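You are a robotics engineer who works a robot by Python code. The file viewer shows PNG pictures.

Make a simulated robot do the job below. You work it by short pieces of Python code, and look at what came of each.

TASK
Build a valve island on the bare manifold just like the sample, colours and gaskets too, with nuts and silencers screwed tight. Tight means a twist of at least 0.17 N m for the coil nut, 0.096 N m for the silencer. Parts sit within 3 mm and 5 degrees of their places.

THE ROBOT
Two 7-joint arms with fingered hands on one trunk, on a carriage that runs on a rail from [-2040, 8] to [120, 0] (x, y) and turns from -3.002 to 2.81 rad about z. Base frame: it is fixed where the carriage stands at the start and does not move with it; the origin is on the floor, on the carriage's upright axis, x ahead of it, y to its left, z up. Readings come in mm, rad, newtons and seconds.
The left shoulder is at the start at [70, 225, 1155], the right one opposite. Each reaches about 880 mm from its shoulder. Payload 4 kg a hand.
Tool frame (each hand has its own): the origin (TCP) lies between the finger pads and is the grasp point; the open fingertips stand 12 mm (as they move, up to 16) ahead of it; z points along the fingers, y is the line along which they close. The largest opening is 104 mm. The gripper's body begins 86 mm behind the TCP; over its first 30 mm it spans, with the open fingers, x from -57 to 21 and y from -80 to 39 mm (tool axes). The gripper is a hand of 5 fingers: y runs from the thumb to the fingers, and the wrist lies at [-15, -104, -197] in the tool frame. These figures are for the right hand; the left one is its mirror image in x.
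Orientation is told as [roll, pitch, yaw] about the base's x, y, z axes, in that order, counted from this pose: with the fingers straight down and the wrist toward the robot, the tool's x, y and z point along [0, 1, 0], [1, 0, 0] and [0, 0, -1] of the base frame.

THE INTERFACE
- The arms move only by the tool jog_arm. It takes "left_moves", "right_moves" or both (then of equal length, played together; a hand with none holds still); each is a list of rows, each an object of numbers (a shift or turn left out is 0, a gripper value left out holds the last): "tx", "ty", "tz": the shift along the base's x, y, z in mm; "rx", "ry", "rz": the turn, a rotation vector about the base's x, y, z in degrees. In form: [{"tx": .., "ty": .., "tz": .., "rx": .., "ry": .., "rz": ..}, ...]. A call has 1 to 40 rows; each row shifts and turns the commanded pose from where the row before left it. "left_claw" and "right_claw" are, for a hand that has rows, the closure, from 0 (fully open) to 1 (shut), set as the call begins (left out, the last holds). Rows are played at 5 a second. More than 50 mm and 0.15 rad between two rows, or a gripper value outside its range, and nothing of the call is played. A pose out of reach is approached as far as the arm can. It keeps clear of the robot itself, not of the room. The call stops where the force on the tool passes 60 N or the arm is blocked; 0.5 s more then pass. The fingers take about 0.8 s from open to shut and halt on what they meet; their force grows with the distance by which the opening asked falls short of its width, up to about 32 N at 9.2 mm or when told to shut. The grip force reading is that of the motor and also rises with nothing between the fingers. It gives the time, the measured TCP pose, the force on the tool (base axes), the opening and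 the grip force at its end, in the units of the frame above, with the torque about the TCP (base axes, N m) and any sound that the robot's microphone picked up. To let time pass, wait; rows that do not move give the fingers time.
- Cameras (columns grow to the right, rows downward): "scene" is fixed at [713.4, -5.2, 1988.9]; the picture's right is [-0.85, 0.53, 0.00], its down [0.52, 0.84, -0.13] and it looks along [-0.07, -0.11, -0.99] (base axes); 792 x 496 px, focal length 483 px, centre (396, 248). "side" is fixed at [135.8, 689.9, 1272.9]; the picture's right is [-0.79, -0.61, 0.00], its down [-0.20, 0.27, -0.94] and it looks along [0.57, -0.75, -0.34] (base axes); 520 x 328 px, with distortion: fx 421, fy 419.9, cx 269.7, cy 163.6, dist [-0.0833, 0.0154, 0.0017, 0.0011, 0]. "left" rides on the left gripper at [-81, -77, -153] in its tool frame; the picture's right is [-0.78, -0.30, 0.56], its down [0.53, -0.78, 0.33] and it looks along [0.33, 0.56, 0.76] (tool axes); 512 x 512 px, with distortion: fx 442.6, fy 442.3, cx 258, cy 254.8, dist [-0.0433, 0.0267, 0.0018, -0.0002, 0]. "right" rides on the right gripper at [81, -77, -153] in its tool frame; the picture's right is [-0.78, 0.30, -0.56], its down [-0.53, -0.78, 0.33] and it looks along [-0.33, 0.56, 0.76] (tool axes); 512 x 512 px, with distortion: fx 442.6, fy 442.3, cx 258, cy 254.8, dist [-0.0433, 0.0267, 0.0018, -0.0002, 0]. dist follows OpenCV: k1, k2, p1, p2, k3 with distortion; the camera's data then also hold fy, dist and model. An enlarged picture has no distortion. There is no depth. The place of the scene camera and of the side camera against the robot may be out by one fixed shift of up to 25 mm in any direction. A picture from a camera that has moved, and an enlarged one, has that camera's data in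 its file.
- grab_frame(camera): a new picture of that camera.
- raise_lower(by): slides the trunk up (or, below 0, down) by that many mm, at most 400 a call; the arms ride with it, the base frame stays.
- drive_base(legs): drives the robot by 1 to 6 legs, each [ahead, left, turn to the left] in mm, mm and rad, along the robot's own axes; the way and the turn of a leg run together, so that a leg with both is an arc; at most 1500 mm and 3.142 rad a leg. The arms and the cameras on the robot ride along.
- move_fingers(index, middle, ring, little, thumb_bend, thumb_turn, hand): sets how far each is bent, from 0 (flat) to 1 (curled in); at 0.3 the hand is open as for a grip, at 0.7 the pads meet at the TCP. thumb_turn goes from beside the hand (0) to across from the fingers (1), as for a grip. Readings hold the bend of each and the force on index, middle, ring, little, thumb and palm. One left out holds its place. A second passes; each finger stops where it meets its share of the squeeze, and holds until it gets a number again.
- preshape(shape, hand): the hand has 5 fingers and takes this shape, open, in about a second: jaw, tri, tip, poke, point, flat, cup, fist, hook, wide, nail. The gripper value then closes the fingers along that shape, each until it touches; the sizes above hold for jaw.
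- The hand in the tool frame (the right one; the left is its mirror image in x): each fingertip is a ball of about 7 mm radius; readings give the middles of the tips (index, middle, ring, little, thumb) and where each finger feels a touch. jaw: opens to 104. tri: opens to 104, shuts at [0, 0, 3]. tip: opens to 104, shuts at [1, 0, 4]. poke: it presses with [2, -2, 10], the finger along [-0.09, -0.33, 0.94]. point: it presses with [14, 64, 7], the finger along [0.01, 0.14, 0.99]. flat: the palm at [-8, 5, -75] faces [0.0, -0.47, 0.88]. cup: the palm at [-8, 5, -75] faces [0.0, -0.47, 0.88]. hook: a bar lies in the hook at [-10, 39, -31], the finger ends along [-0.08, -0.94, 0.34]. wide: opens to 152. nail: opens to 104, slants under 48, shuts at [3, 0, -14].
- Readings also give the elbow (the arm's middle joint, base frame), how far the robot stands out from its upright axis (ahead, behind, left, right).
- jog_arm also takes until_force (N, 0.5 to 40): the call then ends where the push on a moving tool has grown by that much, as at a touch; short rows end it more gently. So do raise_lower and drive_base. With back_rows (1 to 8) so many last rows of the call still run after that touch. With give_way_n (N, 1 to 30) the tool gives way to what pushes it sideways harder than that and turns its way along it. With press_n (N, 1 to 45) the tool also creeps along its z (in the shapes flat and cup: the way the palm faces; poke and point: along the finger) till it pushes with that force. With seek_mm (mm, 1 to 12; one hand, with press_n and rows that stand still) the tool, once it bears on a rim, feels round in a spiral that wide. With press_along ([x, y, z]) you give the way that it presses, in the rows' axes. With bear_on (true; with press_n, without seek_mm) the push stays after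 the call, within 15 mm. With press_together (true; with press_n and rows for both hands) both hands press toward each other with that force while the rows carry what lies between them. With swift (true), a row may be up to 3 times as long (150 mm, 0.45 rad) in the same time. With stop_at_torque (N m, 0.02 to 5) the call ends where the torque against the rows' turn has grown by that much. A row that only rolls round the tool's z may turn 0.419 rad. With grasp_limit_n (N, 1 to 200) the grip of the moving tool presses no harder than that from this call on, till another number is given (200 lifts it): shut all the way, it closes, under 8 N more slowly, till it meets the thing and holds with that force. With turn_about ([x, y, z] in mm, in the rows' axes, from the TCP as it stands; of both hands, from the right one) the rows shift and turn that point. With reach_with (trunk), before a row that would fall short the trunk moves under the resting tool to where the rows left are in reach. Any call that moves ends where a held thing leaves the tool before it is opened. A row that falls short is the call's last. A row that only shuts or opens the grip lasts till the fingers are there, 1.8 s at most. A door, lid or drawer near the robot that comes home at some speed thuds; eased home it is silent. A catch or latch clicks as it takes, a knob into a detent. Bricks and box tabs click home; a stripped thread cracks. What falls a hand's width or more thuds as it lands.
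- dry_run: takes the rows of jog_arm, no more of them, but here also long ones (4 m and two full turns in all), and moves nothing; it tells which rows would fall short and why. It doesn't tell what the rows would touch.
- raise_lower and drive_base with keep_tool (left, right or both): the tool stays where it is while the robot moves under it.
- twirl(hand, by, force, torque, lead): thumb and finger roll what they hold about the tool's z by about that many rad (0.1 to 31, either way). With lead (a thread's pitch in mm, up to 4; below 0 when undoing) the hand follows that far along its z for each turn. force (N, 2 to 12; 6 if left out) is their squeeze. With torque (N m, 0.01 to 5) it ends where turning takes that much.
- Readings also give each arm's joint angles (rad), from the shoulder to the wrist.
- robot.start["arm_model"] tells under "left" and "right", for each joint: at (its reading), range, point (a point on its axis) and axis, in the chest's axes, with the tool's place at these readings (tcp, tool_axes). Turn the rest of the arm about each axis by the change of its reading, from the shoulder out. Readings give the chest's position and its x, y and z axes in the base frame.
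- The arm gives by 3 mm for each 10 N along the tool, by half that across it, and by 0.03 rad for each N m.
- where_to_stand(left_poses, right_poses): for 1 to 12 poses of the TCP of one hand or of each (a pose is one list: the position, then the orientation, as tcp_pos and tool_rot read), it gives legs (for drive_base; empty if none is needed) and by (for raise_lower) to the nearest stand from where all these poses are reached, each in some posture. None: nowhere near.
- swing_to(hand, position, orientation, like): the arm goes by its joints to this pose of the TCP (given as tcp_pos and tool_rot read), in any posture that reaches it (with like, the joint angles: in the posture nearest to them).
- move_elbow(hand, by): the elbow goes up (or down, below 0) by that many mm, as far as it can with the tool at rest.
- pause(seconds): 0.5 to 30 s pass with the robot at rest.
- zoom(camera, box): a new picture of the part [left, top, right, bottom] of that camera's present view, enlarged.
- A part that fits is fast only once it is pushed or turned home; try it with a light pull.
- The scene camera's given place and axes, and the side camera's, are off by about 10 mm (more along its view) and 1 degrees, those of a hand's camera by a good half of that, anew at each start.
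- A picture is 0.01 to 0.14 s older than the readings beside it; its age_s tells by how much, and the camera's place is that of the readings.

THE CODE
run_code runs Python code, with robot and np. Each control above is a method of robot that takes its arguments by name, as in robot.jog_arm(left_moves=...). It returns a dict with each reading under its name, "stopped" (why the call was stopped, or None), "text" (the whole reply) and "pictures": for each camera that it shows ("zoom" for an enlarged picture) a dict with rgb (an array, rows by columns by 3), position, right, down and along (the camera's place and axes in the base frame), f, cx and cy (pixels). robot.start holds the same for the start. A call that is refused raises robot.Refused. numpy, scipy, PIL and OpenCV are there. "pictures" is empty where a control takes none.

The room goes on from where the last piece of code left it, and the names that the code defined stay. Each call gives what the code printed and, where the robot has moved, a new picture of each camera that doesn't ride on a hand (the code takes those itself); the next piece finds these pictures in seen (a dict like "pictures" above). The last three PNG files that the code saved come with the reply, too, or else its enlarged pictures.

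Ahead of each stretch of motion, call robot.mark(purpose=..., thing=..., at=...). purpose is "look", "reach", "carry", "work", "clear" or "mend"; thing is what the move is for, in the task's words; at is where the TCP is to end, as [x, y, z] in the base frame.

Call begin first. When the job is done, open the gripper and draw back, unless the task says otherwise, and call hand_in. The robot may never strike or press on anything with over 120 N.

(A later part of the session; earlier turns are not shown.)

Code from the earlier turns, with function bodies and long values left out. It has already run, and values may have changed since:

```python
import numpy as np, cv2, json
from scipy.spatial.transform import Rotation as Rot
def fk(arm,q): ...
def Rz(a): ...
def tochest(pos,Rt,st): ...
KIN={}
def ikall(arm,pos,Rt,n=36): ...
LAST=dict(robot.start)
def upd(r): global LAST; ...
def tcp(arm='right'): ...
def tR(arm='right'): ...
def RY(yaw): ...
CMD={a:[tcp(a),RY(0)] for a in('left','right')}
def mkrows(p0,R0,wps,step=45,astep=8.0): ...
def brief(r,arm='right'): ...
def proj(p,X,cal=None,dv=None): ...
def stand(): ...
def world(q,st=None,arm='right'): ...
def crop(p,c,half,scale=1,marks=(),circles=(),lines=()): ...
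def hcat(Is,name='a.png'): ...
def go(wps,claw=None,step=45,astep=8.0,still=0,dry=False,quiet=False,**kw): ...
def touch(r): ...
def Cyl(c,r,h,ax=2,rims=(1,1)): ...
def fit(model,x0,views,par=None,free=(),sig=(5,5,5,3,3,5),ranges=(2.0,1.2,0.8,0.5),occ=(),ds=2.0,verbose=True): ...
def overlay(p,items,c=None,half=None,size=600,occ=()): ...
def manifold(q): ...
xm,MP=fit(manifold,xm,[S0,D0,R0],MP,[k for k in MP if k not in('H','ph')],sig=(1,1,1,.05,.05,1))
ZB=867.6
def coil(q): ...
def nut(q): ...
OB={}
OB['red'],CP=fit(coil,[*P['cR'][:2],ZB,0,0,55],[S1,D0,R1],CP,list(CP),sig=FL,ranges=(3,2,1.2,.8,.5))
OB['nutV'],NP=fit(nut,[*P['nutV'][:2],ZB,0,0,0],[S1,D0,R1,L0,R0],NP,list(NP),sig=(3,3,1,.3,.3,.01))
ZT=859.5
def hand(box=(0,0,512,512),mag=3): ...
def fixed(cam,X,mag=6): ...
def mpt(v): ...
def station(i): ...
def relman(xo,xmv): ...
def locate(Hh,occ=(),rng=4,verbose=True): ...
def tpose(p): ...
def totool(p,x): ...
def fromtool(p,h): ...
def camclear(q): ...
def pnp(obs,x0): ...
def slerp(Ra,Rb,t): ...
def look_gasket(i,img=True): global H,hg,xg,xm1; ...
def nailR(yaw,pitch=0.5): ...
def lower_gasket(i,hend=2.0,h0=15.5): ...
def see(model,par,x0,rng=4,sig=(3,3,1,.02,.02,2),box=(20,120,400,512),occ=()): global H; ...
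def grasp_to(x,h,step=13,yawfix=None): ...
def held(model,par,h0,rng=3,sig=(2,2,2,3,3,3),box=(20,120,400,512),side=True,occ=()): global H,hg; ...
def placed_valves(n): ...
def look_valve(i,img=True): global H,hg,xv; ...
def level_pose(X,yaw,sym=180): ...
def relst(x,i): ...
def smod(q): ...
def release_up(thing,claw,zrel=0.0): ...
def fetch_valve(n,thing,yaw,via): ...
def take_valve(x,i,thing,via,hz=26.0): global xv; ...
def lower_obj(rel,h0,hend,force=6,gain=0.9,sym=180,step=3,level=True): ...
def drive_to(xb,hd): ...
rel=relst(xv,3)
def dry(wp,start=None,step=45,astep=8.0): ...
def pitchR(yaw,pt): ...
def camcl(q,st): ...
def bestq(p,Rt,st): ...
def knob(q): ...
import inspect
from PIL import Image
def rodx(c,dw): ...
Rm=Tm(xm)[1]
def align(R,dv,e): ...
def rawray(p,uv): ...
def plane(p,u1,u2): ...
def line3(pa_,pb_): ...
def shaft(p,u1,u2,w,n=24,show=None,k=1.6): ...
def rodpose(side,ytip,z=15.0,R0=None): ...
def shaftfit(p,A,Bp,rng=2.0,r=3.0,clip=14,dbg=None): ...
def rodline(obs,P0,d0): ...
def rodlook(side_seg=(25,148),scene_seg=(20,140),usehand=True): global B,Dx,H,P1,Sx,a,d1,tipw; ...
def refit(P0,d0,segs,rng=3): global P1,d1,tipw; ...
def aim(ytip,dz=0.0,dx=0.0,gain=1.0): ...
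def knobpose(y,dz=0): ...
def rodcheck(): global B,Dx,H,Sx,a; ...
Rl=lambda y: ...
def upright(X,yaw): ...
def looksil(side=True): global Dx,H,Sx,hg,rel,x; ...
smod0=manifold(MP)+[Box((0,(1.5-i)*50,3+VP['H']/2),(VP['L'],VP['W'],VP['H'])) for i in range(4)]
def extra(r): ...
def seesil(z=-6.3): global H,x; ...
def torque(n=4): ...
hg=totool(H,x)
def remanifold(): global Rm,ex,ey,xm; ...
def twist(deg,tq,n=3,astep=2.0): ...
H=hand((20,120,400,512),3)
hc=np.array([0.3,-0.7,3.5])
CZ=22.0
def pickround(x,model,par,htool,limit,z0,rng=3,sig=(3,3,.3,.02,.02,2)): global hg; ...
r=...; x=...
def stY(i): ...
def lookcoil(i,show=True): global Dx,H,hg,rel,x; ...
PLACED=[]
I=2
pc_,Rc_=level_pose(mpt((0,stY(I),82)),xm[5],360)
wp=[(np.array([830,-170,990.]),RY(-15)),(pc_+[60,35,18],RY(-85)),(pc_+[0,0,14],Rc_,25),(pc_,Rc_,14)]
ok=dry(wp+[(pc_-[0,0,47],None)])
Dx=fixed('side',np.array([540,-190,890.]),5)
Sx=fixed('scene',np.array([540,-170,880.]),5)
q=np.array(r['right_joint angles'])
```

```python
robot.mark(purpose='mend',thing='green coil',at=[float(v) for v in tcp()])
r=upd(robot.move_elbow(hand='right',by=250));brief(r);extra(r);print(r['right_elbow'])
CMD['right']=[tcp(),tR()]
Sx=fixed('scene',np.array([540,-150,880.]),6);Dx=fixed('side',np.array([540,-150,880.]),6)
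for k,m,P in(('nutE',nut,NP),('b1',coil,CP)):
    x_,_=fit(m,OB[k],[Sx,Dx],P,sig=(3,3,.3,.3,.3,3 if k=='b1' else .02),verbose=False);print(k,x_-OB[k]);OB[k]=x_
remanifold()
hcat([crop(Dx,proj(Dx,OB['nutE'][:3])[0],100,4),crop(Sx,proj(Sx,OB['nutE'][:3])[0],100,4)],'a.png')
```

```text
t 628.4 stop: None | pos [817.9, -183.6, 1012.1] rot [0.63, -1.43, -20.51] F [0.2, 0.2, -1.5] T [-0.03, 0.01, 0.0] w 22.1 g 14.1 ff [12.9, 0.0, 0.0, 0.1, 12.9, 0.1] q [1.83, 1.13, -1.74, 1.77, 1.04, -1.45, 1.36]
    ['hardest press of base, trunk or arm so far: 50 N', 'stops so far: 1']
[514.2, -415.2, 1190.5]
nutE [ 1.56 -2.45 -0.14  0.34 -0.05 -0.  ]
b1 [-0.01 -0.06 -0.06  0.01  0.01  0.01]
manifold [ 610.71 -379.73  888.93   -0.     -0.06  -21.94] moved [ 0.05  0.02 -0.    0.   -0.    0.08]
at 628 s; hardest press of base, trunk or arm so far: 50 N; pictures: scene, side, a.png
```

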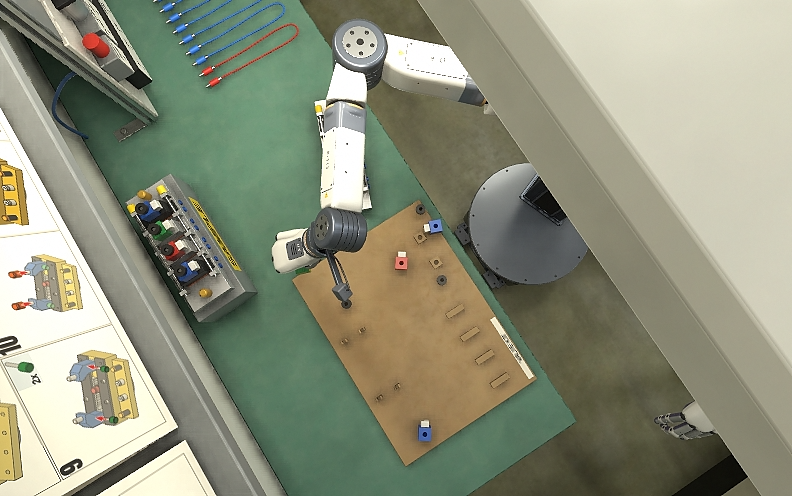

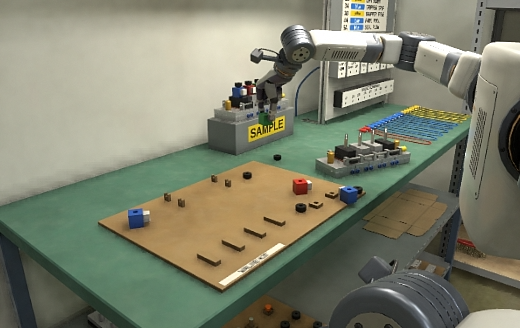

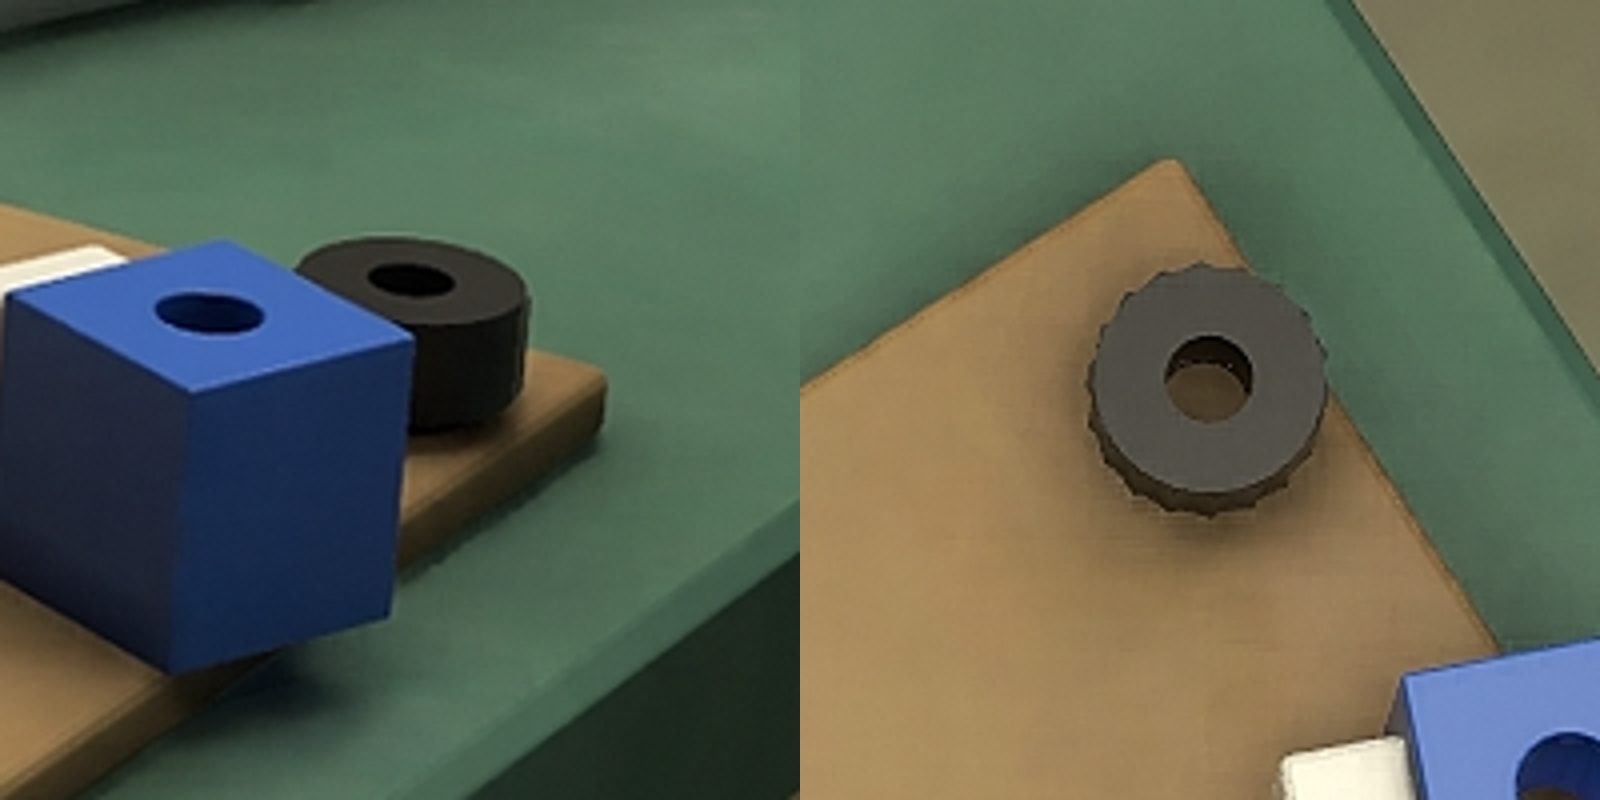

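```python
def simik(q0,st,wps,k0=0.0,qrest=None,w=None,sub=4,lam=0.02):
    q=np.array(q0,float);p,R,_=world(q,st);rows,_,_=mkrows(p,R,wps,45,8);rg=KIN['right']['rg'];E=[];Rc=Rz(st[1]);o=np.array([st[0],0,st[2]]);W=np.ones(7) if w is None else np.array(w)
    for row in rows:
        for s in range(sub):
            p=p+np.array([row['tx'],row['ty'],row['tz']])/sub;R=Rot.from_rotvec(np.array([row['rx'],row['ry'],row['rz']])/sub,degrees=True).as_matrix()@R
            for it in range(3):
                pc,Rcur,pts,ax=fk('right',q);pt,Rt=Rc.T@(p-o),Rc.T@R
                e=np.r_[(pt-pc)/1000,Rot.from_matrix(Rt@Rcur.T).as_rotvec()*0.3];J=np.r_[np.cross(ax,pc-pts).T/1000,np.array(ax).T*0.3];Wi=W.copy()
                for _ in range(2):
                    Jp=(Wi[:,None]*J.T)@np.linalg.inv((J*Wi)@J.T+lam**2*np.eye(6));dq=Jp@e
                    if it==0 and k0: dq+=(np.eye(7)-Jp@J)@(k0*(qrest-q))/sub
                    bad=((q+dq<rg[:,0])|(q+dq>rg[:,1]))
                    if not bad.any(): break
                    Wi=np.where(bad,1e-4,Wi)
                q=np.clip(q+dq,rg[:,0],rg[:,1])
        E.append(world(q,st)[2][3])
    return q,np.array(E)
s25=(120,0.25,1144);s35=(120,0.35,1147)
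cases=[([1.44,0.5,-1.45,0.49,1.59,-0.86,-0.21],s35,[(np.array([970,-73,945.]),None),(np.array([830,-170,990.]),RY(-15)),(np.array([817,-184,1012.]),RY(-20.3))],[0.81,0.33,0.1,1.77,-0.13,-2.0,0.36]),
([0.59,2.22,-1.26,2.13,1.0,-0.36,1.15],s25,[(np.array([565,-499,994.]),RY(-5)),(np.array([560,-250,1000.]),RY(70)),(np.array([538,-2,965.]),RY(142)),(np.array([528,28,922.]),RY(150))],[1.1,0.59,-1.06,1.85,1.85,-1.65,-1.13]),
([1.56,0.83,-1.71,1.87,0.87,-1.35,1.5],s25,[(np.array([744,-80,955.]),None),(np.array([715,-190,1005.]),RY(-6)),(np.array([582,-508,1009.]),RY(-10)),(np.array([564,-496,924.]),RY(-10))],[1.84,2.22,-1.77,2.11,1.21,-1.03,0.37]),
([1.54,0.66,-1.71,1.84,2.13,-1.23,-1.34],s25,[(np.array([541,8,958.]),None),(np.array([660,-241,961.]),RY(165)),(np.array([658,-264,926.]),RY(165))],[1.59,1.08,-1.68,1.44,2.09,-1.9,-2.21]),
([1.42,1.56,-1.33,2.22,1.08,-1.29,1.04],s25,[(np.array([657,-264,975.]),RY(75)),(np.array([657,-264,960.]),RY(135)),(np.array([657,-264,937.]),RY(155))],[1.43,1.12,-1.41,1.44,2.08,-1.93,-2.03]),
([1.78,2.08,-1.86,2.01,1.1,-0.96,0.73],s25,[(np.array([607,-505,987.]),RY(-20)),(np.array([700,-250,990.]),RY(-12)),(np.array([747,-63,922.]),RY(-5))],[1.6,0.83,-1.67,1.88,0.92,-1.39,1.47])]
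for q0,st_,w_,q1 in cases:
    q,E=simik(q0,st_,w_);print(q.round(2),q1,'elbow',E[-1].round(),world(np.array(q1),st_)[2][3].round(),'min',E[:,2].min().round())
print(np.array(robot.start['right_joint angles']),KIN['right']['at'])
```

```text
[ 1.75  1.13 -1.62  1.74  1.04 -1.5   1.31] [0.81, 0.33, 0.1, 1.77, -0.13, -2.0, 0.36] elbow [ 517. -413. 1176.] [ 533. -208.  940.] min 1124.0
[-1.15  2.57  0.95  1.88 -0.59  1.01  1.54] [1.1, 0.59, -1.06, 1.85, 1.85, -1.65, -1.13] elbow [ 550. -299. 1255.] [ 543. -304. 1020.] min 1255.0
[ 1.83  2.21 -1.76  2.1   1.23 -1.06  0.38] [1.84, 2.22, -1.77, 2.11, 1.21, -1.03, 0.37] elbow [ 140. -521. 1093.] [ 137. -520. 1090.] min 1093.0
[ 1.6   1.08 -1.68  1.43  2.1  -1.91 -2.22] [1.59, 1.08, -1.68, 1.44, 2.09, -1.9, -2.21] elbow [ 487. -439. 1147.] [ 488. -438. 1145.] min 1147.0
[ 1.41  1.12 -1.38  1.44  2.07 -1.94 -2.02] [1.43, 1.12, -1.41, 1.44, 2.08, -1.93, -2.03] elbow [ 477. -448. 1122.] [ 477. -448. 1124.] min 1122.0
[ 1.61  0.83 -1.7   1.89  0.92 -1.38  1.49] [1.6, 0.83, -1.67, 1.88, 0.92, -1.39, 1.47] elbow [ 539. -371. 1151.] [ 539. -370. 1149.] min 1110.0
[ 1.44  1.19 -0.48  2.12 -1.62  2.01 -2.37] [ 1.44  1.19 -0.48  2.12 -1.62  2.01 -2.37]
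at 628 s; hardest press of base, trunk or arm so far: 50 N; pictures: none, as the robot has not moved
```

```python
def simpath(wps,q0=None,st=None,sub=3,lam=0.02,verbose=True):
    st=st or stand();q=np.array(LAST['right_joint angles'] if q0 is None else q0,float);p,R,_=world(q,st);rows,_,_=mkrows(p,R,[w[:2] for w in wps],45,8);rg=KIN['right']['rg'];Rc=Rz(st[1]);o=np.array([st[0],0,st[2]]);Qs=[];E=[];err=0
    for row in rows:
        for s in range(sub):
            p=p+np.array([row['tx'],row['ty'],row['tz']])/sub;R=Rot.from_rotvec(np.array([row['rx'],row['ry'],row['rz']])/sub,degrees=True).as_matrix()@R
            for it in range(3):
                pc,Rcur,pts,ax=fk('right',q);e=np.r_[(Rc.T@(p-o)-pc)/1000,Rot.from_matrix(Rc.T@R@Rcur.T).as_rotvec()*0.3];J=np.r_[np.cross(ax,pc-pts).T/1000,ax.T*0.3]
                q=q+J.T@np.linalg.solve(J@J.T+lam**2*np.eye(6),e)
            err=max(err,np.linalg.norm(e)*1000)
        Qs.append(q.copy());E.append(world(q,st)[2][3])
    Qs=np.array(Qs);E=np.array(E);M=np.minimum(Qs-rg[:,0],rg[:,1]-Qs);k,j=np.unravel_index(M.argmin(),M.shape)
    if verbose: print('margin %.2f (j%d row %d/%d)'%(M.min(),j+1,k+1,len(rows)),'end',q.round(2),'elbow end',E[-1].round(),'z min %d max %d'%(E[:,2].min(),E[:,2].max()),'cam',camclear(q)[0],'err %.1f'%err)
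    return M.min(),q,E
def swivel(q,dz,st=None):
    st=st or stand();p,R,pts=world(q,st);S=[o for o in ikall('right',*tochest(p,R,st),n=120)]
    S=[o for o in S if np.sign(o[1][5])==np.sign(q[5]) and o[2][1]<0]
    return min(S,key=lambda o:abs(o[2][2]+st[2]-pts[3][2]-dz)+15*np.linalg.norm(o[1]-q))[1] if S else None
H=hand((20,120,400,512),3);x=held(coil,CP,hg);overlay(H,[(coil(CP),x)],half=260,size=600).save('a.png')
pc_,Rc_=level_pose(mpt((0,stY(I),82)),xm[5],360);q0=np.array(LAST['right_joint angles'])
paths={'direct':[(pc_+[60,35,18],RY(-85)),(pc_+[0,0,14],Rc_),(pc_-[0,0,47],Rc_)],
'late':[(pc_+[30,-20,22],RY(-30)),(pc_+[0,0,14],Rc_),(pc_-[0,0,47],Rc_)],
'round':[(np.array([720,-420,1015.]),RY(-40)),(pc_+[30,-20,16],RY(-100)),(pc_+[0,0,14],Rc_),(pc_-[0,0,47],Rc_)]}
for dz in(0,60,120):
    q=q0 if dz==0 else swivel(q0,dz);print(dz,q.round(2))
    for k,w_ in paths.items(): print('  ',k,end=' ');simpath(w_,q)
```

```text
held [ 818.52 -181.72  986.85   -0.92   -0.44   69.81] in tool [ 2.95 -0.45 25.46]
0 [ 1.83  1.13 -1.74  1.77  1.04 -1.45  1.36]
   direct margin -0.33 (j6 row 13/15) end [ 1.82  1.63 -1.82  2.05  1.26 -2.17  2.64] elbow end [ 381. -507. 1144.] z min 1144 max 1186 cam 110.0 err 0.0
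   late margin -0.33 (j6 row 18/20) end [ 1.83  1.63 -1.83  2.05  1.26 -2.17  2.64] elbow end [ 381. -507. 1144.] z min 1101 max 1181 cam 110.0 err 0.0
   round margin -0.33 (j6 row 16/18) end [ 1.83  1.63 -1.83  2.05  1.26 -2.17  2.64] elbow end [ 381. -507. 1144.] z min 1137 max 1182 cam 110.0 err 0.0
60 [ 2.19  1.06 -2.21  1.77  1.17 -1.29  1.45]
   direct margin -0.35 (j6 row 13/15) end [ 2.36  1.65 -2.33  2.05  1.22 -2.21  2.62] elbow end [ 381. -506. 1131.] z min 1130 max 1240 cam 110.0 err 0.0
   late margin -0.36 (j6 row 18/20) end [ 2.42  1.65 -2.39  2.05  1.22 -2.22  2.62] elbow end [ 381. -506. 1129.] z min 1037 max 1228 cam 110.0 err 0.0
   round margin -0.35 (j6 row 16/18) end [ 2.37  1.65 -2.34  2.05  1.22 -2.21  2.62] elbow end [ 381. -506. 1131.] z min 1111 max 1230 cam 110.0 err 0.0
120 [ 2.39  0.95 -2.53  1.77  1.27 -1.13  1.51]
   direct margin -0.43 (j6 row 13/15) end [ 2.92  1.77 -2.79  2.05  1.09 -2.34  2.55] elbow end [ 383. -500. 1086.] z min 1085 max 1289 cam 110.0 err 0.0
   late margin -0.65 (j6 row 18/20) end [ 3.15  1.99 -2.86  2.05  0.79 -2.54  2.32] elbow end [ 390. -474. 1016.] z min 991 max 1275 cam 110.0 err 0.1
   round margin -0.46 (j6 row 16/18) end [ 2.98  1.81 -2.82  2.05  1.05 -2.38  2.52] elbow end [ 384. -497. 1073.] z min 1072 max 1277 cam 110.0 err 0.1
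at 628 s; hardest press of base, trunk or arm so far: 50 N; pictures: a.png
```

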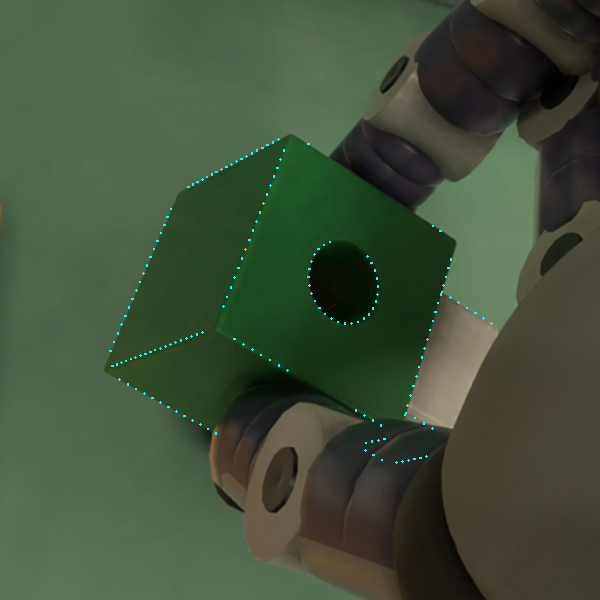

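```python
for ymid in(-50,-65):
    w1=[(pc_+[25,0,18],RY(ymid))];m,q1,E=simpath(w1,q0)
    for dz in(120,170):
        q2=swivel(q1,dz);print('  ',ymid,dz,q2.round(2),world(q2)[2][3].round(),end=' ');simpath([(pc_+[0,0,14],Rc_),(pc_-[0,0,47],Rc_),(pc_+[0,0,25],Rc_)],q2)
```

```text
margin 0.18 (j6 row 7/7) end [ 1.95  1.87 -1.65  2.25  0.99 -1.83  1.43] elbow end [ 306. -524. 1117.] z min 1117 max 1182 cam 109.0 err 0.0
   -50 120 [ 0.92  2.   -0.88  2.25  1.17 -1.48  1.61] [ 284. -516. 1237.] margin -0.31 (j6 row 12/12) end [ 0.86  1.63 -0.67  2.03  1.35 -2.31  2.59] elbow end [ 385. -505. 1165.] z min 1165 max 1230 cam 110.0 err 0.0
   -50 170 [ 0.7   2.1  -0.76  2.25  1.23 -1.35  1.66] [ 282. -501. 1280.] margin -0.21 (j6 row 12/12) end [ 0.43  1.71 -0.3   2.03  1.42 -2.22  2.61] elbow end [ 380. -504. 1194.] z min 1189 max 1275 cam 110.0 err 0.1
margin 0.02 (j6 row 7/7) end [ 1.95  1.78 -1.68  2.21  1.   -1.99  1.7 ] elbow end [ 335. -520. 1128.] z min 1128 max 1183 cam 110.0 err 0.0
   -65 120 [ 0.71  1.95 -0.69  2.21  1.22 -1.64  1.88] [ 314. -510. 1246.] margin -0.28 (j6 row 10/10) end [ 0.63  1.65 -0.46  2.03  1.38 -2.28  2.59] elbow end [ 384. -505. 1175.] z min 1174 max 1237 cam 110.0 err 0.0
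   -65 170 [ 0.46  2.1  -0.57  2.21  1.3  -1.46  1.93] [ 312. -488. 1302.] margin 0.07 (j6 row 10/10) end [ 0.16  1.97 -0.23  2.03  1.59 -1.93  2.63] elbow end [ 370. -483. 1280.] z min 1244 max 1298 cam 110.0 err 0.0
at 628 s; hardest press of base, trunk or arm so far: 50 N; pictures: none, as the robot has not moved
```

```python
best=[]
for ymid in(-55,-62):
    w1=[(pc_+[25,0,14],RY(ymid))];m,q1,E=simpath(w1,q0)
    for dz in(190,220):
        q2=swivel(q1,dz);print('  ',ymid,dz,q2.round(2),world(q2)[2][3].round(),end=' ');m2,_,E2=simpath([(pc_+[0,0,12],Rc_),(pc_-[0,0,47],Rc_),(pc_+[0,0,5],Rc_)],q2);best.append((min(m,m2),ymid,dz))
print(max(best))
```

```text
margin 0.13 (j6 row 7/7) end [ 1.94  1.85 -1.67  2.24  0.98 -1.87  1.52] elbow end [ 314. -523. 1121.] z min 1120 max 1182 cam 110.0 err 0.0
   -55 190 [ 0.53  2.15 -0.67  2.24  1.26 -1.31  1.79] [ 294. -487. 1309.] margin 0.10 (j6 row 8/12) end [ 0.14  1.95 -0.25  2.04  1.57 -1.9   2.66] elbow end [ 375. -484. 1273.] z min 1247 max 1306 cam 110.0 err 0.0
   -55 220 [ 0.43  2.22 -0.64  2.24  1.29 -1.21  1.82] [ 296. -471. 1334.] margin 0.28 (j7 row 10/12) end [ 0.03  2.12 -0.28  2.04  1.67 -1.71  2.65] elbow end [ 376. -457. 1324.] z min 1298 max 1334 cam 110.0 err 0.0
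margin 0.06 (j6 row 7/7) end [ 1.94  1.8  -1.68  2.22  0.99 -1.95  1.65] elbow end [ 328. -521. 1126.] z min 1125 max 1183 cam 110.0 err 0.0
   -62 190 [ 0.45  2.14 -0.6   2.22  1.29 -1.38  1.91] [ 308. -483. 1312.] margin 0.15 (j6 row 7/11) end [ 0.1   2.   -0.26  2.04  1.6  -1.84  2.65] elbow end [ 375. -478. 1288.] z min 1261 max 1309 cam 110.0 err 0.0
   -62 220 [ 0.32  2.25 -0.57  2.22  1.35 -1.24  1.94] [ 311. -459. 1350.] margin 0.28 (j7 row 9/11) end [-0.01  2.21 -0.3   2.04  1.72 -1.62  2.63] elbow end [ 379. -440. 1347.] z min 1322 max 1350 cam 110.0 err 0.0
(np.float64(0.13304811270386052), -55, 220)
at 628 s; hardest press of base, trunk or arm so far: 50 N; pictures: none, as the robot has not moved
```

```python
def sgo(wps,minmargin=0.05,minz=1060,**kw):
    m,q,E=simpath(wps)
    if m<minmargin or E[:,2].min()<minz: print('NOT GOING');return None
    r=go(wps,**kw);dq=np.abs(np.array(r['right_joint angles'])-q).max();print('   elbow',r['right_elbow'],'dq %.2f'%dq);return r
def relst0(x,i): return relman(x,xm)-[0,stY(i),0,0,0,0]
def lookcoil(i,show=True):
    global H,hg,x,rel,Dx
    H=hand((20,120,400,512),3);locate(H,occ=[(coil(CP),fromtool(H,hg)),(smod0[len(manifold(MP)):],xm)]+PLACED,verbose=False);x=fromtool(H,hg);Dx=fixed('side',x[:3],6)
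    x,_=fit(coil,x,[H,Dx],CP,sig=(1.5,1.5,1,2,2,2),occ=PLACED,verbose=False);hg=totool(H,x);rel=relst0(x,i);print('rel',rel,'in tool',hg[0],'shift',H['dv'][:3])
    stem=[Cyl((0,stY(i),35),4.5,28),Cyl((0,stY(i),63),4,12)]
    if show: hcat([overlay(H,[(coil(CP),x),(stem,xm)],c=proj(H,x[:3]+[0,0,10])[0],half=300,size=800),overlay(Dx,[(coil(CP),x),(stem,xm)],c=proj(Dx,x[:3]+[0,0,5])[0],half=90,size=800)],'a.png')
robot.mark(purpose='carry',thing='green coil',at=[float(v) for v in pc_-[0,0,47]])
r=sgo([(pc_+[25,0,14],RY(-55),35)],astep=7)
if r and not r['stopped']:
    r=upd(robot.move_elbow(hand='right',by=220));print(r['right_elbow'],r['stopped'],np.round(r['right_joint angles'],2))
    simpath([(pc_+[0,0,12],Rc_),(pc_-[0,0,47],Rc_)])
    r=sgo([(pc_+[0,0,12],Rc_,25),(pc_,Rc_,12)],astep=7)
    if r: lookcoil(I)
```

```text
margin 0.13 (j6 row 7/7) end [ 1.94  1.85 -1.67  2.24  0.98 -1.87  1.52] elbow end [ 314. -523. 1121.] z min 1120 max 1182 cam 110.0 err 0.0
t 630.7 stop: None | pos [622.8, -402.0, 1007.7] rot [0.11, -0.34, -54.72] F [0.4, -0.9, 0.1] T [0.02, -0.04, -0.06] w 22.1 g 14.0 ff [12.7, 0.0, 0.0, 0.1, 12.7, 0.0] q [1.94, 1.85, -1.66, 2.25, 0.98, -1.87, 1.52]
    ["right joints allow a turn about the tool's z of: [0.175, -3.142]", 'hardest press of base, trunk or arm so far: 50 N', 'stops so far: 1']
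   elbow [312.9, -520.8, 1117.8] dq 0.01
[293.7, -468.0, 1337.7] None [ 0.42  2.23 -0.64  2.24  1.29 -1.19  1.83]
margin 0.28 (j4 row 1/10) end [-0.08  2.08 -0.29  2.05  1.6  -1.62  2.72] elbow end [ 397. -459. 1304.] z min 1304 max 1336 cam 110.0 err 0.0
margin 0.28 (j4 row 1/9) end [ 0.02  2.14 -0.29  2.04  1.68 -1.68  2.65] elbow end [ 378. -453. 1327.] z min 1326 max 1336 cam 110.0 err 0.0
t 636.0 stop: None | pos [598.8, -402.1, 995.5] rot [0.34, -0.4, -112.19] F [-0.3, 0.7, -1.7] T [0.02, 0.01, 0.0] w 20.8 g 13.7 ff [13.1, 0.0, 0.1, 0.0, 13.1, 0.0] q [0.02, 2.14, -0.29, 2.04, 1.67, -1.68, 2.65]
    ["right joints allow a turn about the tool's z of: [1.222, -1.92]", 'hardest press of base, trunk or arm so far: 50 N', 'stops so far: 1']
   elbow [376.5, -453.7, 1325.8] dq 0.00
rel [-0.84 -0.9  82.39  0.07 -0.34  0.45] in tool [ 2.92  0.13 25.54] shift [-0.42  2.16  1.2 ]
at 636 s; hardest press of base, trunk or arm so far: 50 N; pictures: scene, side, a.png
```

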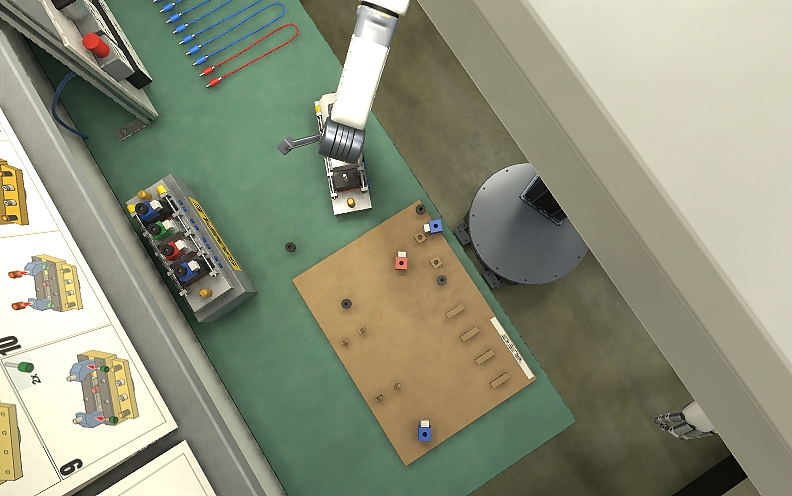

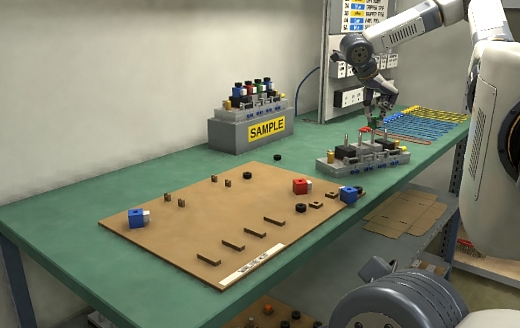

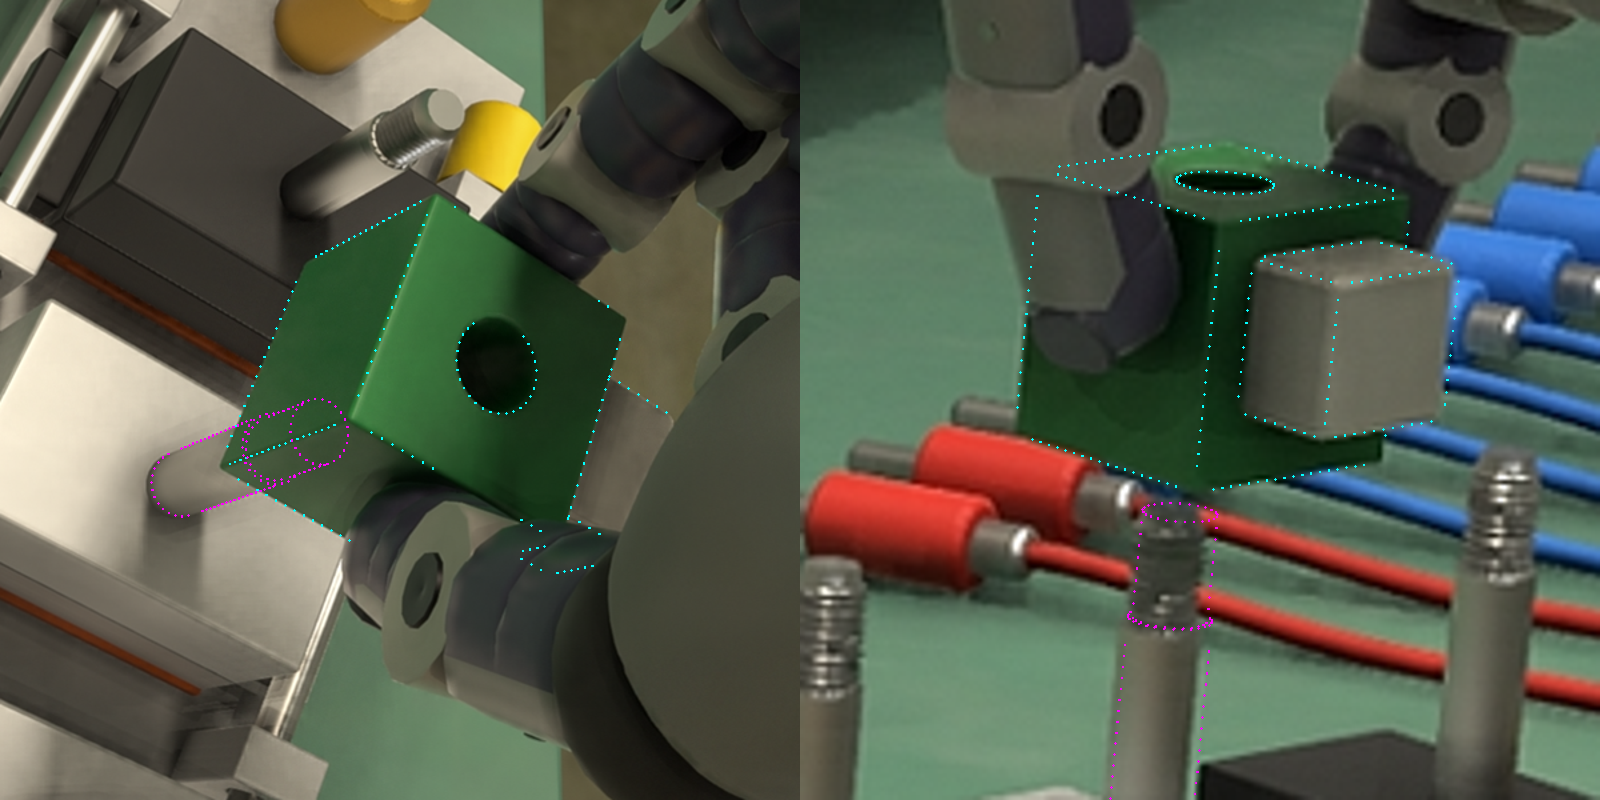

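```python
def stem_m(q): return [Cyl((0,0,35),4.5,28,rims=(1,0)),Cyl((0,0,63),3.9,11,rims=(0,0))]
def stemfit(i,views,occ=()):
    xs_,_=fit(stem_m,np.r_[mpt((0,stY(i),0)),0,0,xm[5]],views,{},sig=(1.5,1.5,.05,.05,.05,.05),occ=occ,verbose=False);return relst0(xs_,i)[:2]
so=stemfit(I,[H,Dx],[(coil(CP),x)]);print('stem',so)
def lowercoil(i,so):
    p0,R=CMD['right'];c_=Rm@np.r_[(so-rel[:2])*0.85,0];Rn=Rz(np.radians(-rel[5]))@R;c_+=(R-Rn)@hg[0]*[1,1,0];dz=rel[2]-34.8
    r=go([(p0+c_+[0,0,-(rel[2]-77)],Rn,4),(p0+c_+[0,0,-(rel[2]-60)],Rn,4),(p0+c_+[0,0,-(dz-4)],Rn,5),(p0+c_+[0,0,-(dz+4)],Rn,2)],until_force=4,quiet=True);brief(r);return r
r=lowercoil(I,so);lookcoil(I)
```

```text
stem [0.67 0.65]
t 639.9 stop: stopped in row 16 (right hand): the force on the tool changed by as much as was asked; the commanded pose now lies on the row's line, as far along as the tool got | pos [600.2, -400.8, 949.2] rot [0.52, -0.52, -112.64] F [0.6, 0.2, 0.3] T [0.0, 0.01, -0.02] w 20.8 g 14.4 ff [13.2, 0.1, 0.1, 0.0, 13.4, 0.0] q [-0.09, 2.07, -0.28, 2.04, 1.6, -1.63, 2.73]
rel [ 0.92  1.25 34.89  0.28 -0.59  0.16] in tool [ 2.97 -0.12 24.97] shift [0.39 3.   0.17]
at 640 s; hardest press of base, trunk or arm so far: 50 N; pictures: scene, side, a.png
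```

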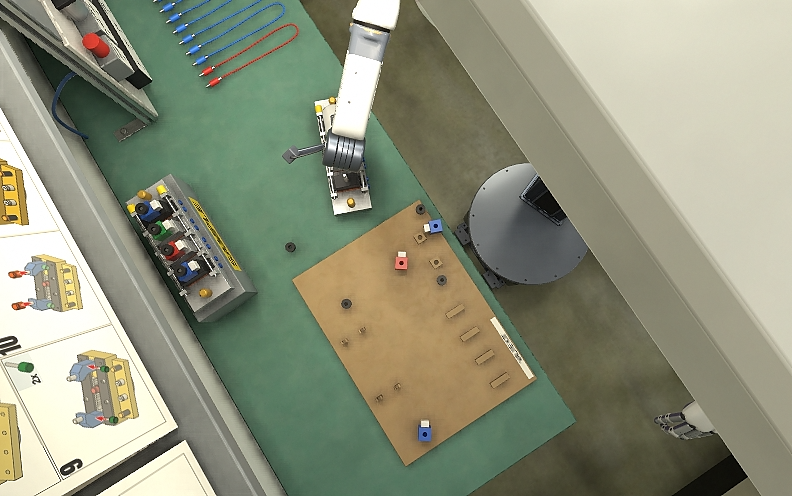

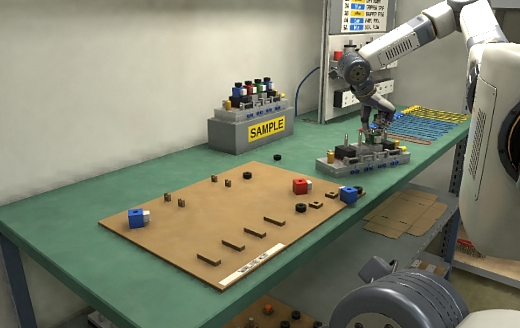

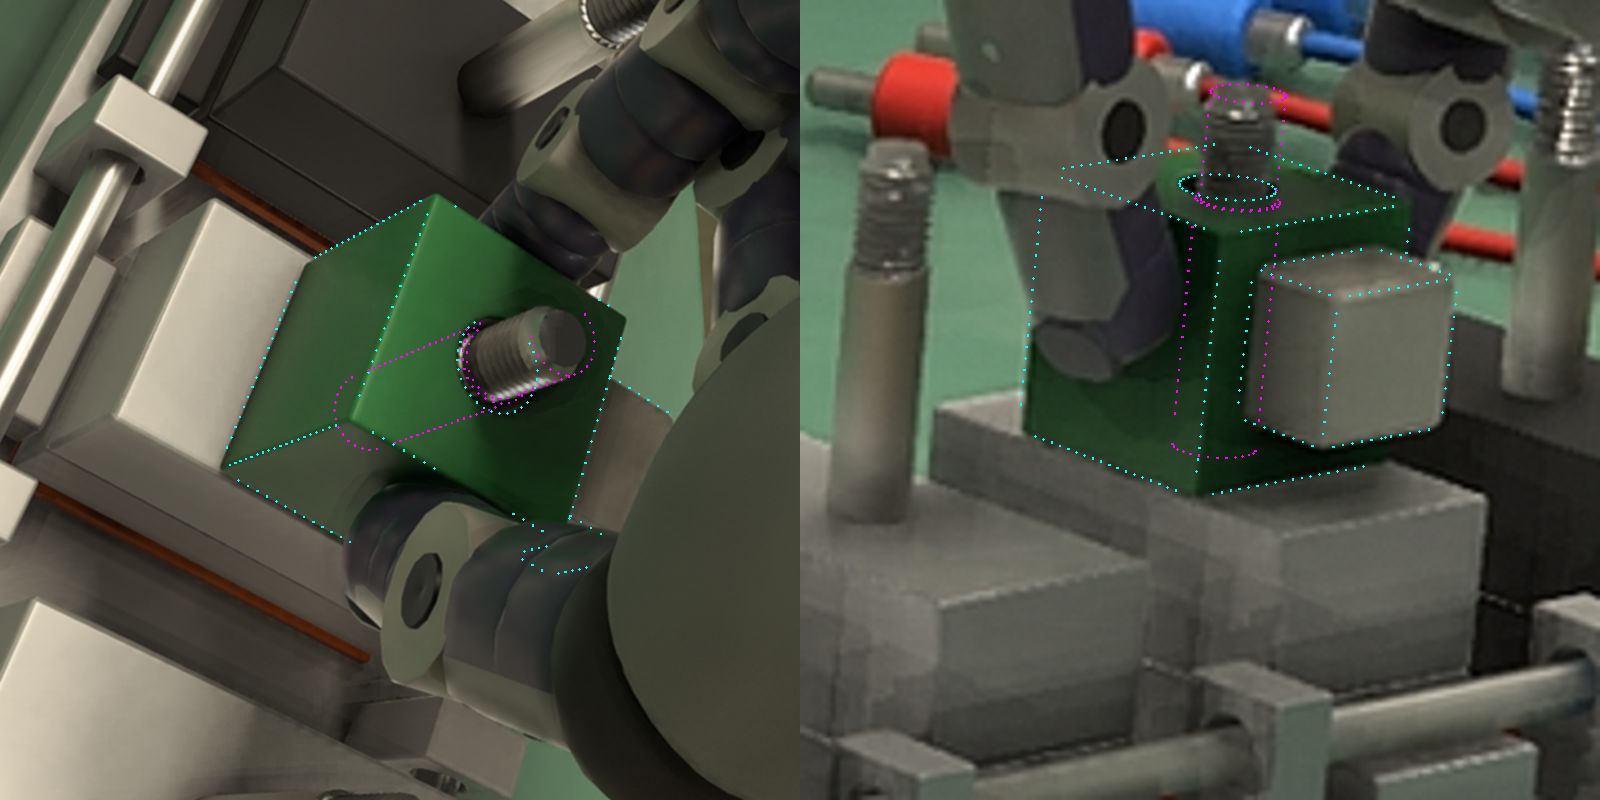

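```python
PLACED=[(coil(CP),x.copy())];COILS={2:x.copy()}
p0,R=CMD['right'];xb=OB['b2'].copy();xb[2]=ZB;xb[3:5]=0;hcx=hc+[0,6.4,19.0];Rg=RY(xb[5]);pg=xb[:3]-Rg@hcx
up=[(p0+[0,0,20],None,10),(p0+[0,0,48],None,28)]
wp=[(p0+[50,90,55],RY(-65)),(np.array([740,-20,990.]),RY(10)),(pg+[-5,-25,60],RY(50)),(pg+[0,0,30],Rg,20)]
m,q1,E=simpath(up+wp+[(pg,None)])
for i in(0,3):
    pp=mpt((0,stY(i),82))-RY(xm[5])@hcx
    simpath([(pg+[0,-10,60],None),(pp+[50,120,20],RY(0)),(pp+[0,0,12],RY(xm[5])),(pp-[0,0,47],None),(pp+[0,0,10],None)],q1)
```

```text
margin -0.44 (j2 row 26/26) end [-1.44  3.01  1.06  0.97  1.85 -0.61  0.19] elbow end [ 590.  -98. 1182.] z min 1182 max 1349 cam 109.0 err 0.1
margin -0.42 (j2 row 1/20) end [ 0.58  2.05 -0.62  2.36  1.2  -1.14  1.45] elbow end [ 307. -499. 1280.] z min 1199 max 1329 cam 109.0 err 1.1
margin -0.42 (j2 row 1/23) end [-0.37  0.83  1.24  2.25  0.88 -1.95  0.4 ] elbow end [ 286. -459.  944.] z min 913 max 1315 cam 109.0 err 0.4
at 640 s; hardest press of base, trunk or arm so far: 50 N; pictures: none, as the robot has not moved
```

```python
w1=up+[(p0+[25,20,55],RY(-55))];m,qa,E=simpath(w1)
w2=[(np.array([740,-20,990.]),RY(15)),(pg+[-5,-25,60],RY(50)),(pg+[0,0,30],Rg,20)]
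for dz in(-120,-160,-200):
    q2=swivel(qa,dz);print(dz,q2.round(2),end=' ');m,q1,E=simpath(w2+[(pg,None)],q2)
    for i in(0,3):
        pp=mpt((0,stY(i),82))-RY(xm[5])@hcx;print('     st',i+1,end=' ')
        simpath([(pg+[0,-10,60],None),(pp+[50,120,20],RY(0)),(pp+[0,0,12],RY(xm[5])),(pp-[0,0,47],None),(pp+[0,0,10],None)],q1)
```

```text
margin 0.25 (j4 row 10/10) end [ 0.36  2.2  -0.56  2.26  1.29 -1.25  1.89] elbow end [ 312. -469. 1334.] z min 1312 max 1333 cam 110.0 err 0.0
-120 [ 0.91  1.89 -0.85  2.26  1.14 -1.63  1.75] margin 0.20 (j6 row 5/17) end [ 1.23  0.13 -1.05  0.97  0.97 -1.09  0.09] elbow end [ 576. -102. 1044.] z min 1044 max 1195 cam 109.0 err 0.0
     st 1 margin 0.14 (j4 row 18/20) end [ 0.9   1.9  -0.82  2.36  1.16 -1.33  1.36] elbow end [ 312. -517. 1219.] z min 1049 max 1218 cam 109.0 err 0.0
     st 4 margin 0.20 (j2 row 19/23) end [ 1.    2.37 -1.18  2.25  1.35 -0.84  0.92] elbow end [ 171. -488. 1279.] z min 1045 max 1279 cam 109.0 err 0.0
-160 [ 1.33  1.82 -1.18  2.26  1.07 -1.76  1.68] margin 0.22 (j4 row 2/17) end [ 1.33  0.18 -1.29  0.97  1.15 -0.99  0.16] elbow end [ 587. -112. 1074.] z min 1073 max 1164 cam 109.0 err 0.0
     st 1 margin 0.14 (j4 row 18/20) end [ 1.33  1.82 -1.16  2.36  1.12 -1.47  1.3 ] elbow end [ 319. -522. 1172.] z min 1087 max 1174 cam 109.0 err 0.0
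     st 4 margin 0.20 (j4 row 15/23) end [ 1.34  2.29 -1.29  2.25  1.29 -1.09  0.84] elbow end [ 166. -510. 1201.] z min 1087 max 1200 cam 109.0 err 0.0
-200 [ 1.72  1.8  -1.5   2.26  1.02 -1.85  1.63] margin 0.19 (j6 row 1/17) end [ 1.44  0.19 -1.52  0.97  1.33 -0.88  0.2 ] elbow end [ 593. -116. 1106.] z min 1106 max 1164 cam 109.0 err 0.0
     st 1 margin 0.14 (j4 row 18/20) end [ 1.72  1.8  -1.49  2.36  1.09 -1.56  1.25] elbow end [ 325. -522. 1141.] z min 1121 max 1163 cam 109.0 err 0.0
     st 4 margin 0.20 (j4 row 15/23) end [ 1.7   2.24 -1.44  2.25  1.22 -1.33  0.76] elbow end [ 178. -516. 1125.] z min 1120 max 1156 cam 109.0 err 0.0
at 640 s; hardest press of base, trunk or arm so far: 50 N; pictures: none, as the robot has not moved
```

```python
robot.mark(purpose='clear',thing='green coil',at=[float(v) for v in w1[-1][0]])
r=go([],still=2,claw=0.66,grasp_limit_n=200,quiet=True)
r=sgo(w1,astep=8.5)
robot.mark(purpose='reach',thing='blue coil',at=[float(v) for v in pg])
r=upd(robot.move_elbow(hand='right',by=-190));print(r['right_elbow'],r['stopped'])
r=sgo(w2,claw=0.47,astep=8.5)
if r:
    x=see(coil,CP,xb,rng=4,sig=(3,3,.3,.02,.02,2));touch(r)
    overlay(H,[(coil(CP),x)],half=300,size=800).save('a.png')
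```

```text
margin 0.25 (j4 row 10/10) end [ 0.36  2.2  -0.56  2.26  1.29 -1.25  1.89] elbow end [ 312. -469. 1334.] z min 1313 max 1333 cam 110.0 err 0.0
t 643.9 stop: None | pos [624.7, -380.4, 1002.2] rot [-0.46, -0.23, -54.95] F [-0.1, 0.6, 0.2] T [0.01, 0.0, 0.01] w 34.8 g 0.0 ff [0.1, 0.1, 0.0, 0.0, 0.1, 0.0] q [0.35, 2.2, -0.56, 2.27, 1.28, -1.25, 1.9]
    ["right joints allow a turn about the tool's z of: [2.094, -3.316]", 'hardest press of base, trunk or arm so far: 50 N', 'stops so far: 1']
   elbow [312.6, -467.1, 1338.1] dq 0.01
[324.7, -525.5, 1148.4] None
margin 0.21 (j6 row 1/16) end [ 1.46  0.2  -1.46  0.99  1.31 -0.95  0.2 ] elbow end [ 595. -117. 1115.] z min 1115 max 1156 cam 109.0 err 0.0
t 650.5 stop: None | pos [794.0, 260.1, 918.1] rot [-0.06, -0.4, 55.63] F [-0.2, -0.1, 0.3] T [0.0, 0.01, 0.01] w 52.5 g 0.1 ff [0.0, 0.0, 0.0, 0.0, 0.0, 0.0] q [1.46, 0.2, -1.45, 1.0, 1.3, -0.95, 0.21]
    ["right joints allow a turn about the tool's z of: [1.571, -0.698]", 'hardest press of base, trunk or arm so far: 50 N', 'stops so far: 1']
   elbow [594.2, -115.7, 1111.2] dq 0.01
seen [796.44 264.23 866.77   0.     0.    55.07] vs [-0.5  -0.44 -0.83  0.    0.   -0.71] in tool [-1.52  4.77 50.59]
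   tips [-0.2, 35.1, 5.0] [-8.8, -4.8, -47.4] [-0.4, -34.1, 3.4] touch None
at 650 s; hardest press of base, trunk or arm so far: 50 N; pictures: scene, side, a.png
```

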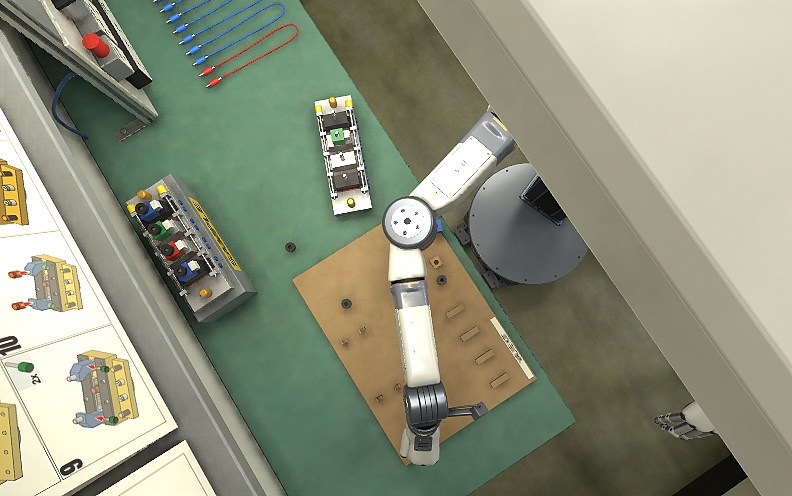

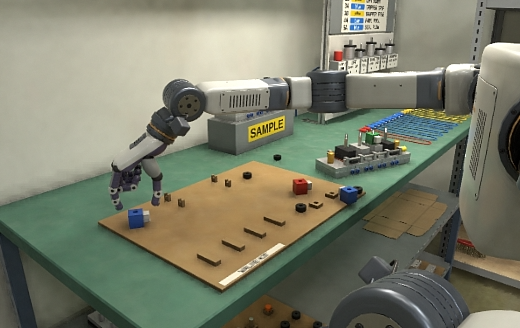

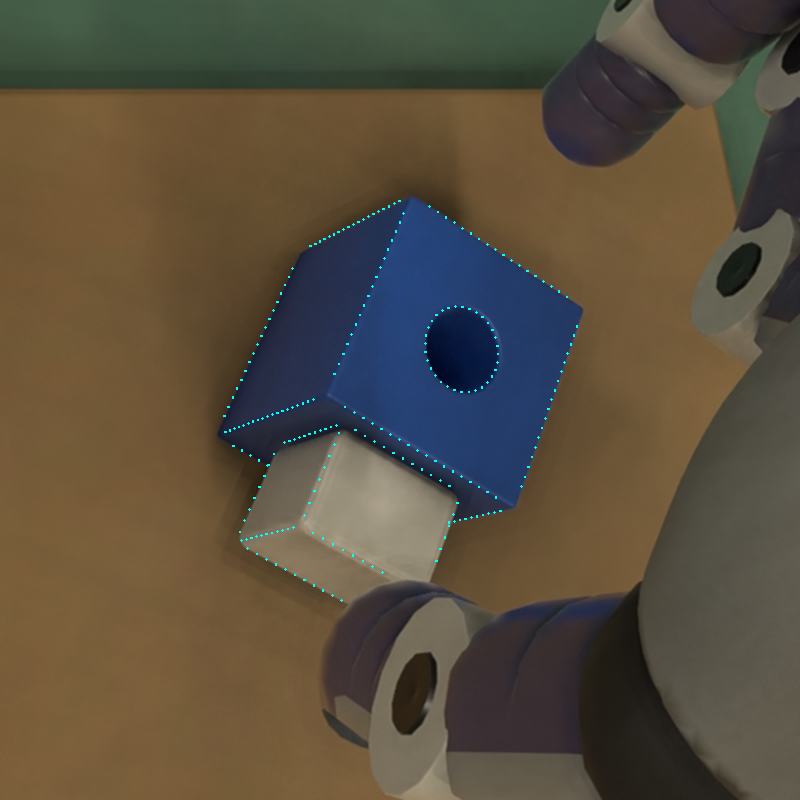

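```python
hcx=np.array([0.0,6.2,23.0])
r=pickround(x,coil,CP,hcx,14,ZB)
if r and min(r['right_finger forces'][0],r['right_finger forces'][4])>5:
    I=3;robot.mark(purpose='carry',thing='blue coil',at=[float(v) for v in mpt((-6,stY(I),58))])
    p0,R=CMD['right'];r=go([(p0+[0,0,12],None,6),(p0+[-5,-20,60],None,26)],quiet=True)
    x=held(coil,CP,hg);print(hg[1]);overlay(H,[(coil(CP),x)],half=260,size=800).save('a.png')
    pc_,Rc_=level_pose(mpt((0,stY(I),82)),xm[5],360)
    wp=[(np.array([760,0,990.]),RY(25),40),(pc_+[50,110,20],RY(-10),40),(pc_+[0,0,14],Rc_,28),(pc_,Rc_,14)]
    simpath(wp+[(pc_-[0,0,47],None)])
```

```text
seen [795.99 265.16 866.76   0.     0.    55.26] vs [-0.45  0.93 -0.01  0.   -0.    0.18] in tool [ 0.43  6.25 23.45]
t 653.9 stop: None | pos [794.3, 258.0, 890.0] rot [0.0, -0.17, 55.58] F [0.6, -0.9, 0.7] T [-0.01, 0.02, -0.02] w 36.4 g 14.1 ff [12.8, 0.1, 0.1, 0.0, 12.7, 0.1] q [1.41, 0.2, -1.46, 0.98, 1.27, -0.91, 0.2]
    ["right joints allow a turn about the tool's z of: [1.396, -0.698]", 'hardest press of base, trunk or arm so far: 50 N', 'stops so far: 1']
   tips [1.3, 24.0, 4.0] [-8.8, -3.7, -56.3] [0.0, -26.4, 3.0] touch [[1.5, 21.0, 3.7], None, None, None, [-0.4, -21.7, 3.4]]
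held [791.28 243.25 927.17   0.56  -0.2   56.42] in tool [ 0.87  5.68 22.54]
[[ 0.02  1.   -0.01]
 [ 1.   -0.02  0.  ]
 [ 0.   -0.01 -1.  ]]
margin 0.20 (j4 row 14/21) end [ 1.6   2.26 -1.6   2.27  1.06 -1.13  0.87] elbow end [ 169. -515. 1142.] z min 1127 max 1153 cam 109.0 err 0.0
at 655 s; hardest press of base, trunk or arm so far: 50 N; pictures: scene, side, a.png
```

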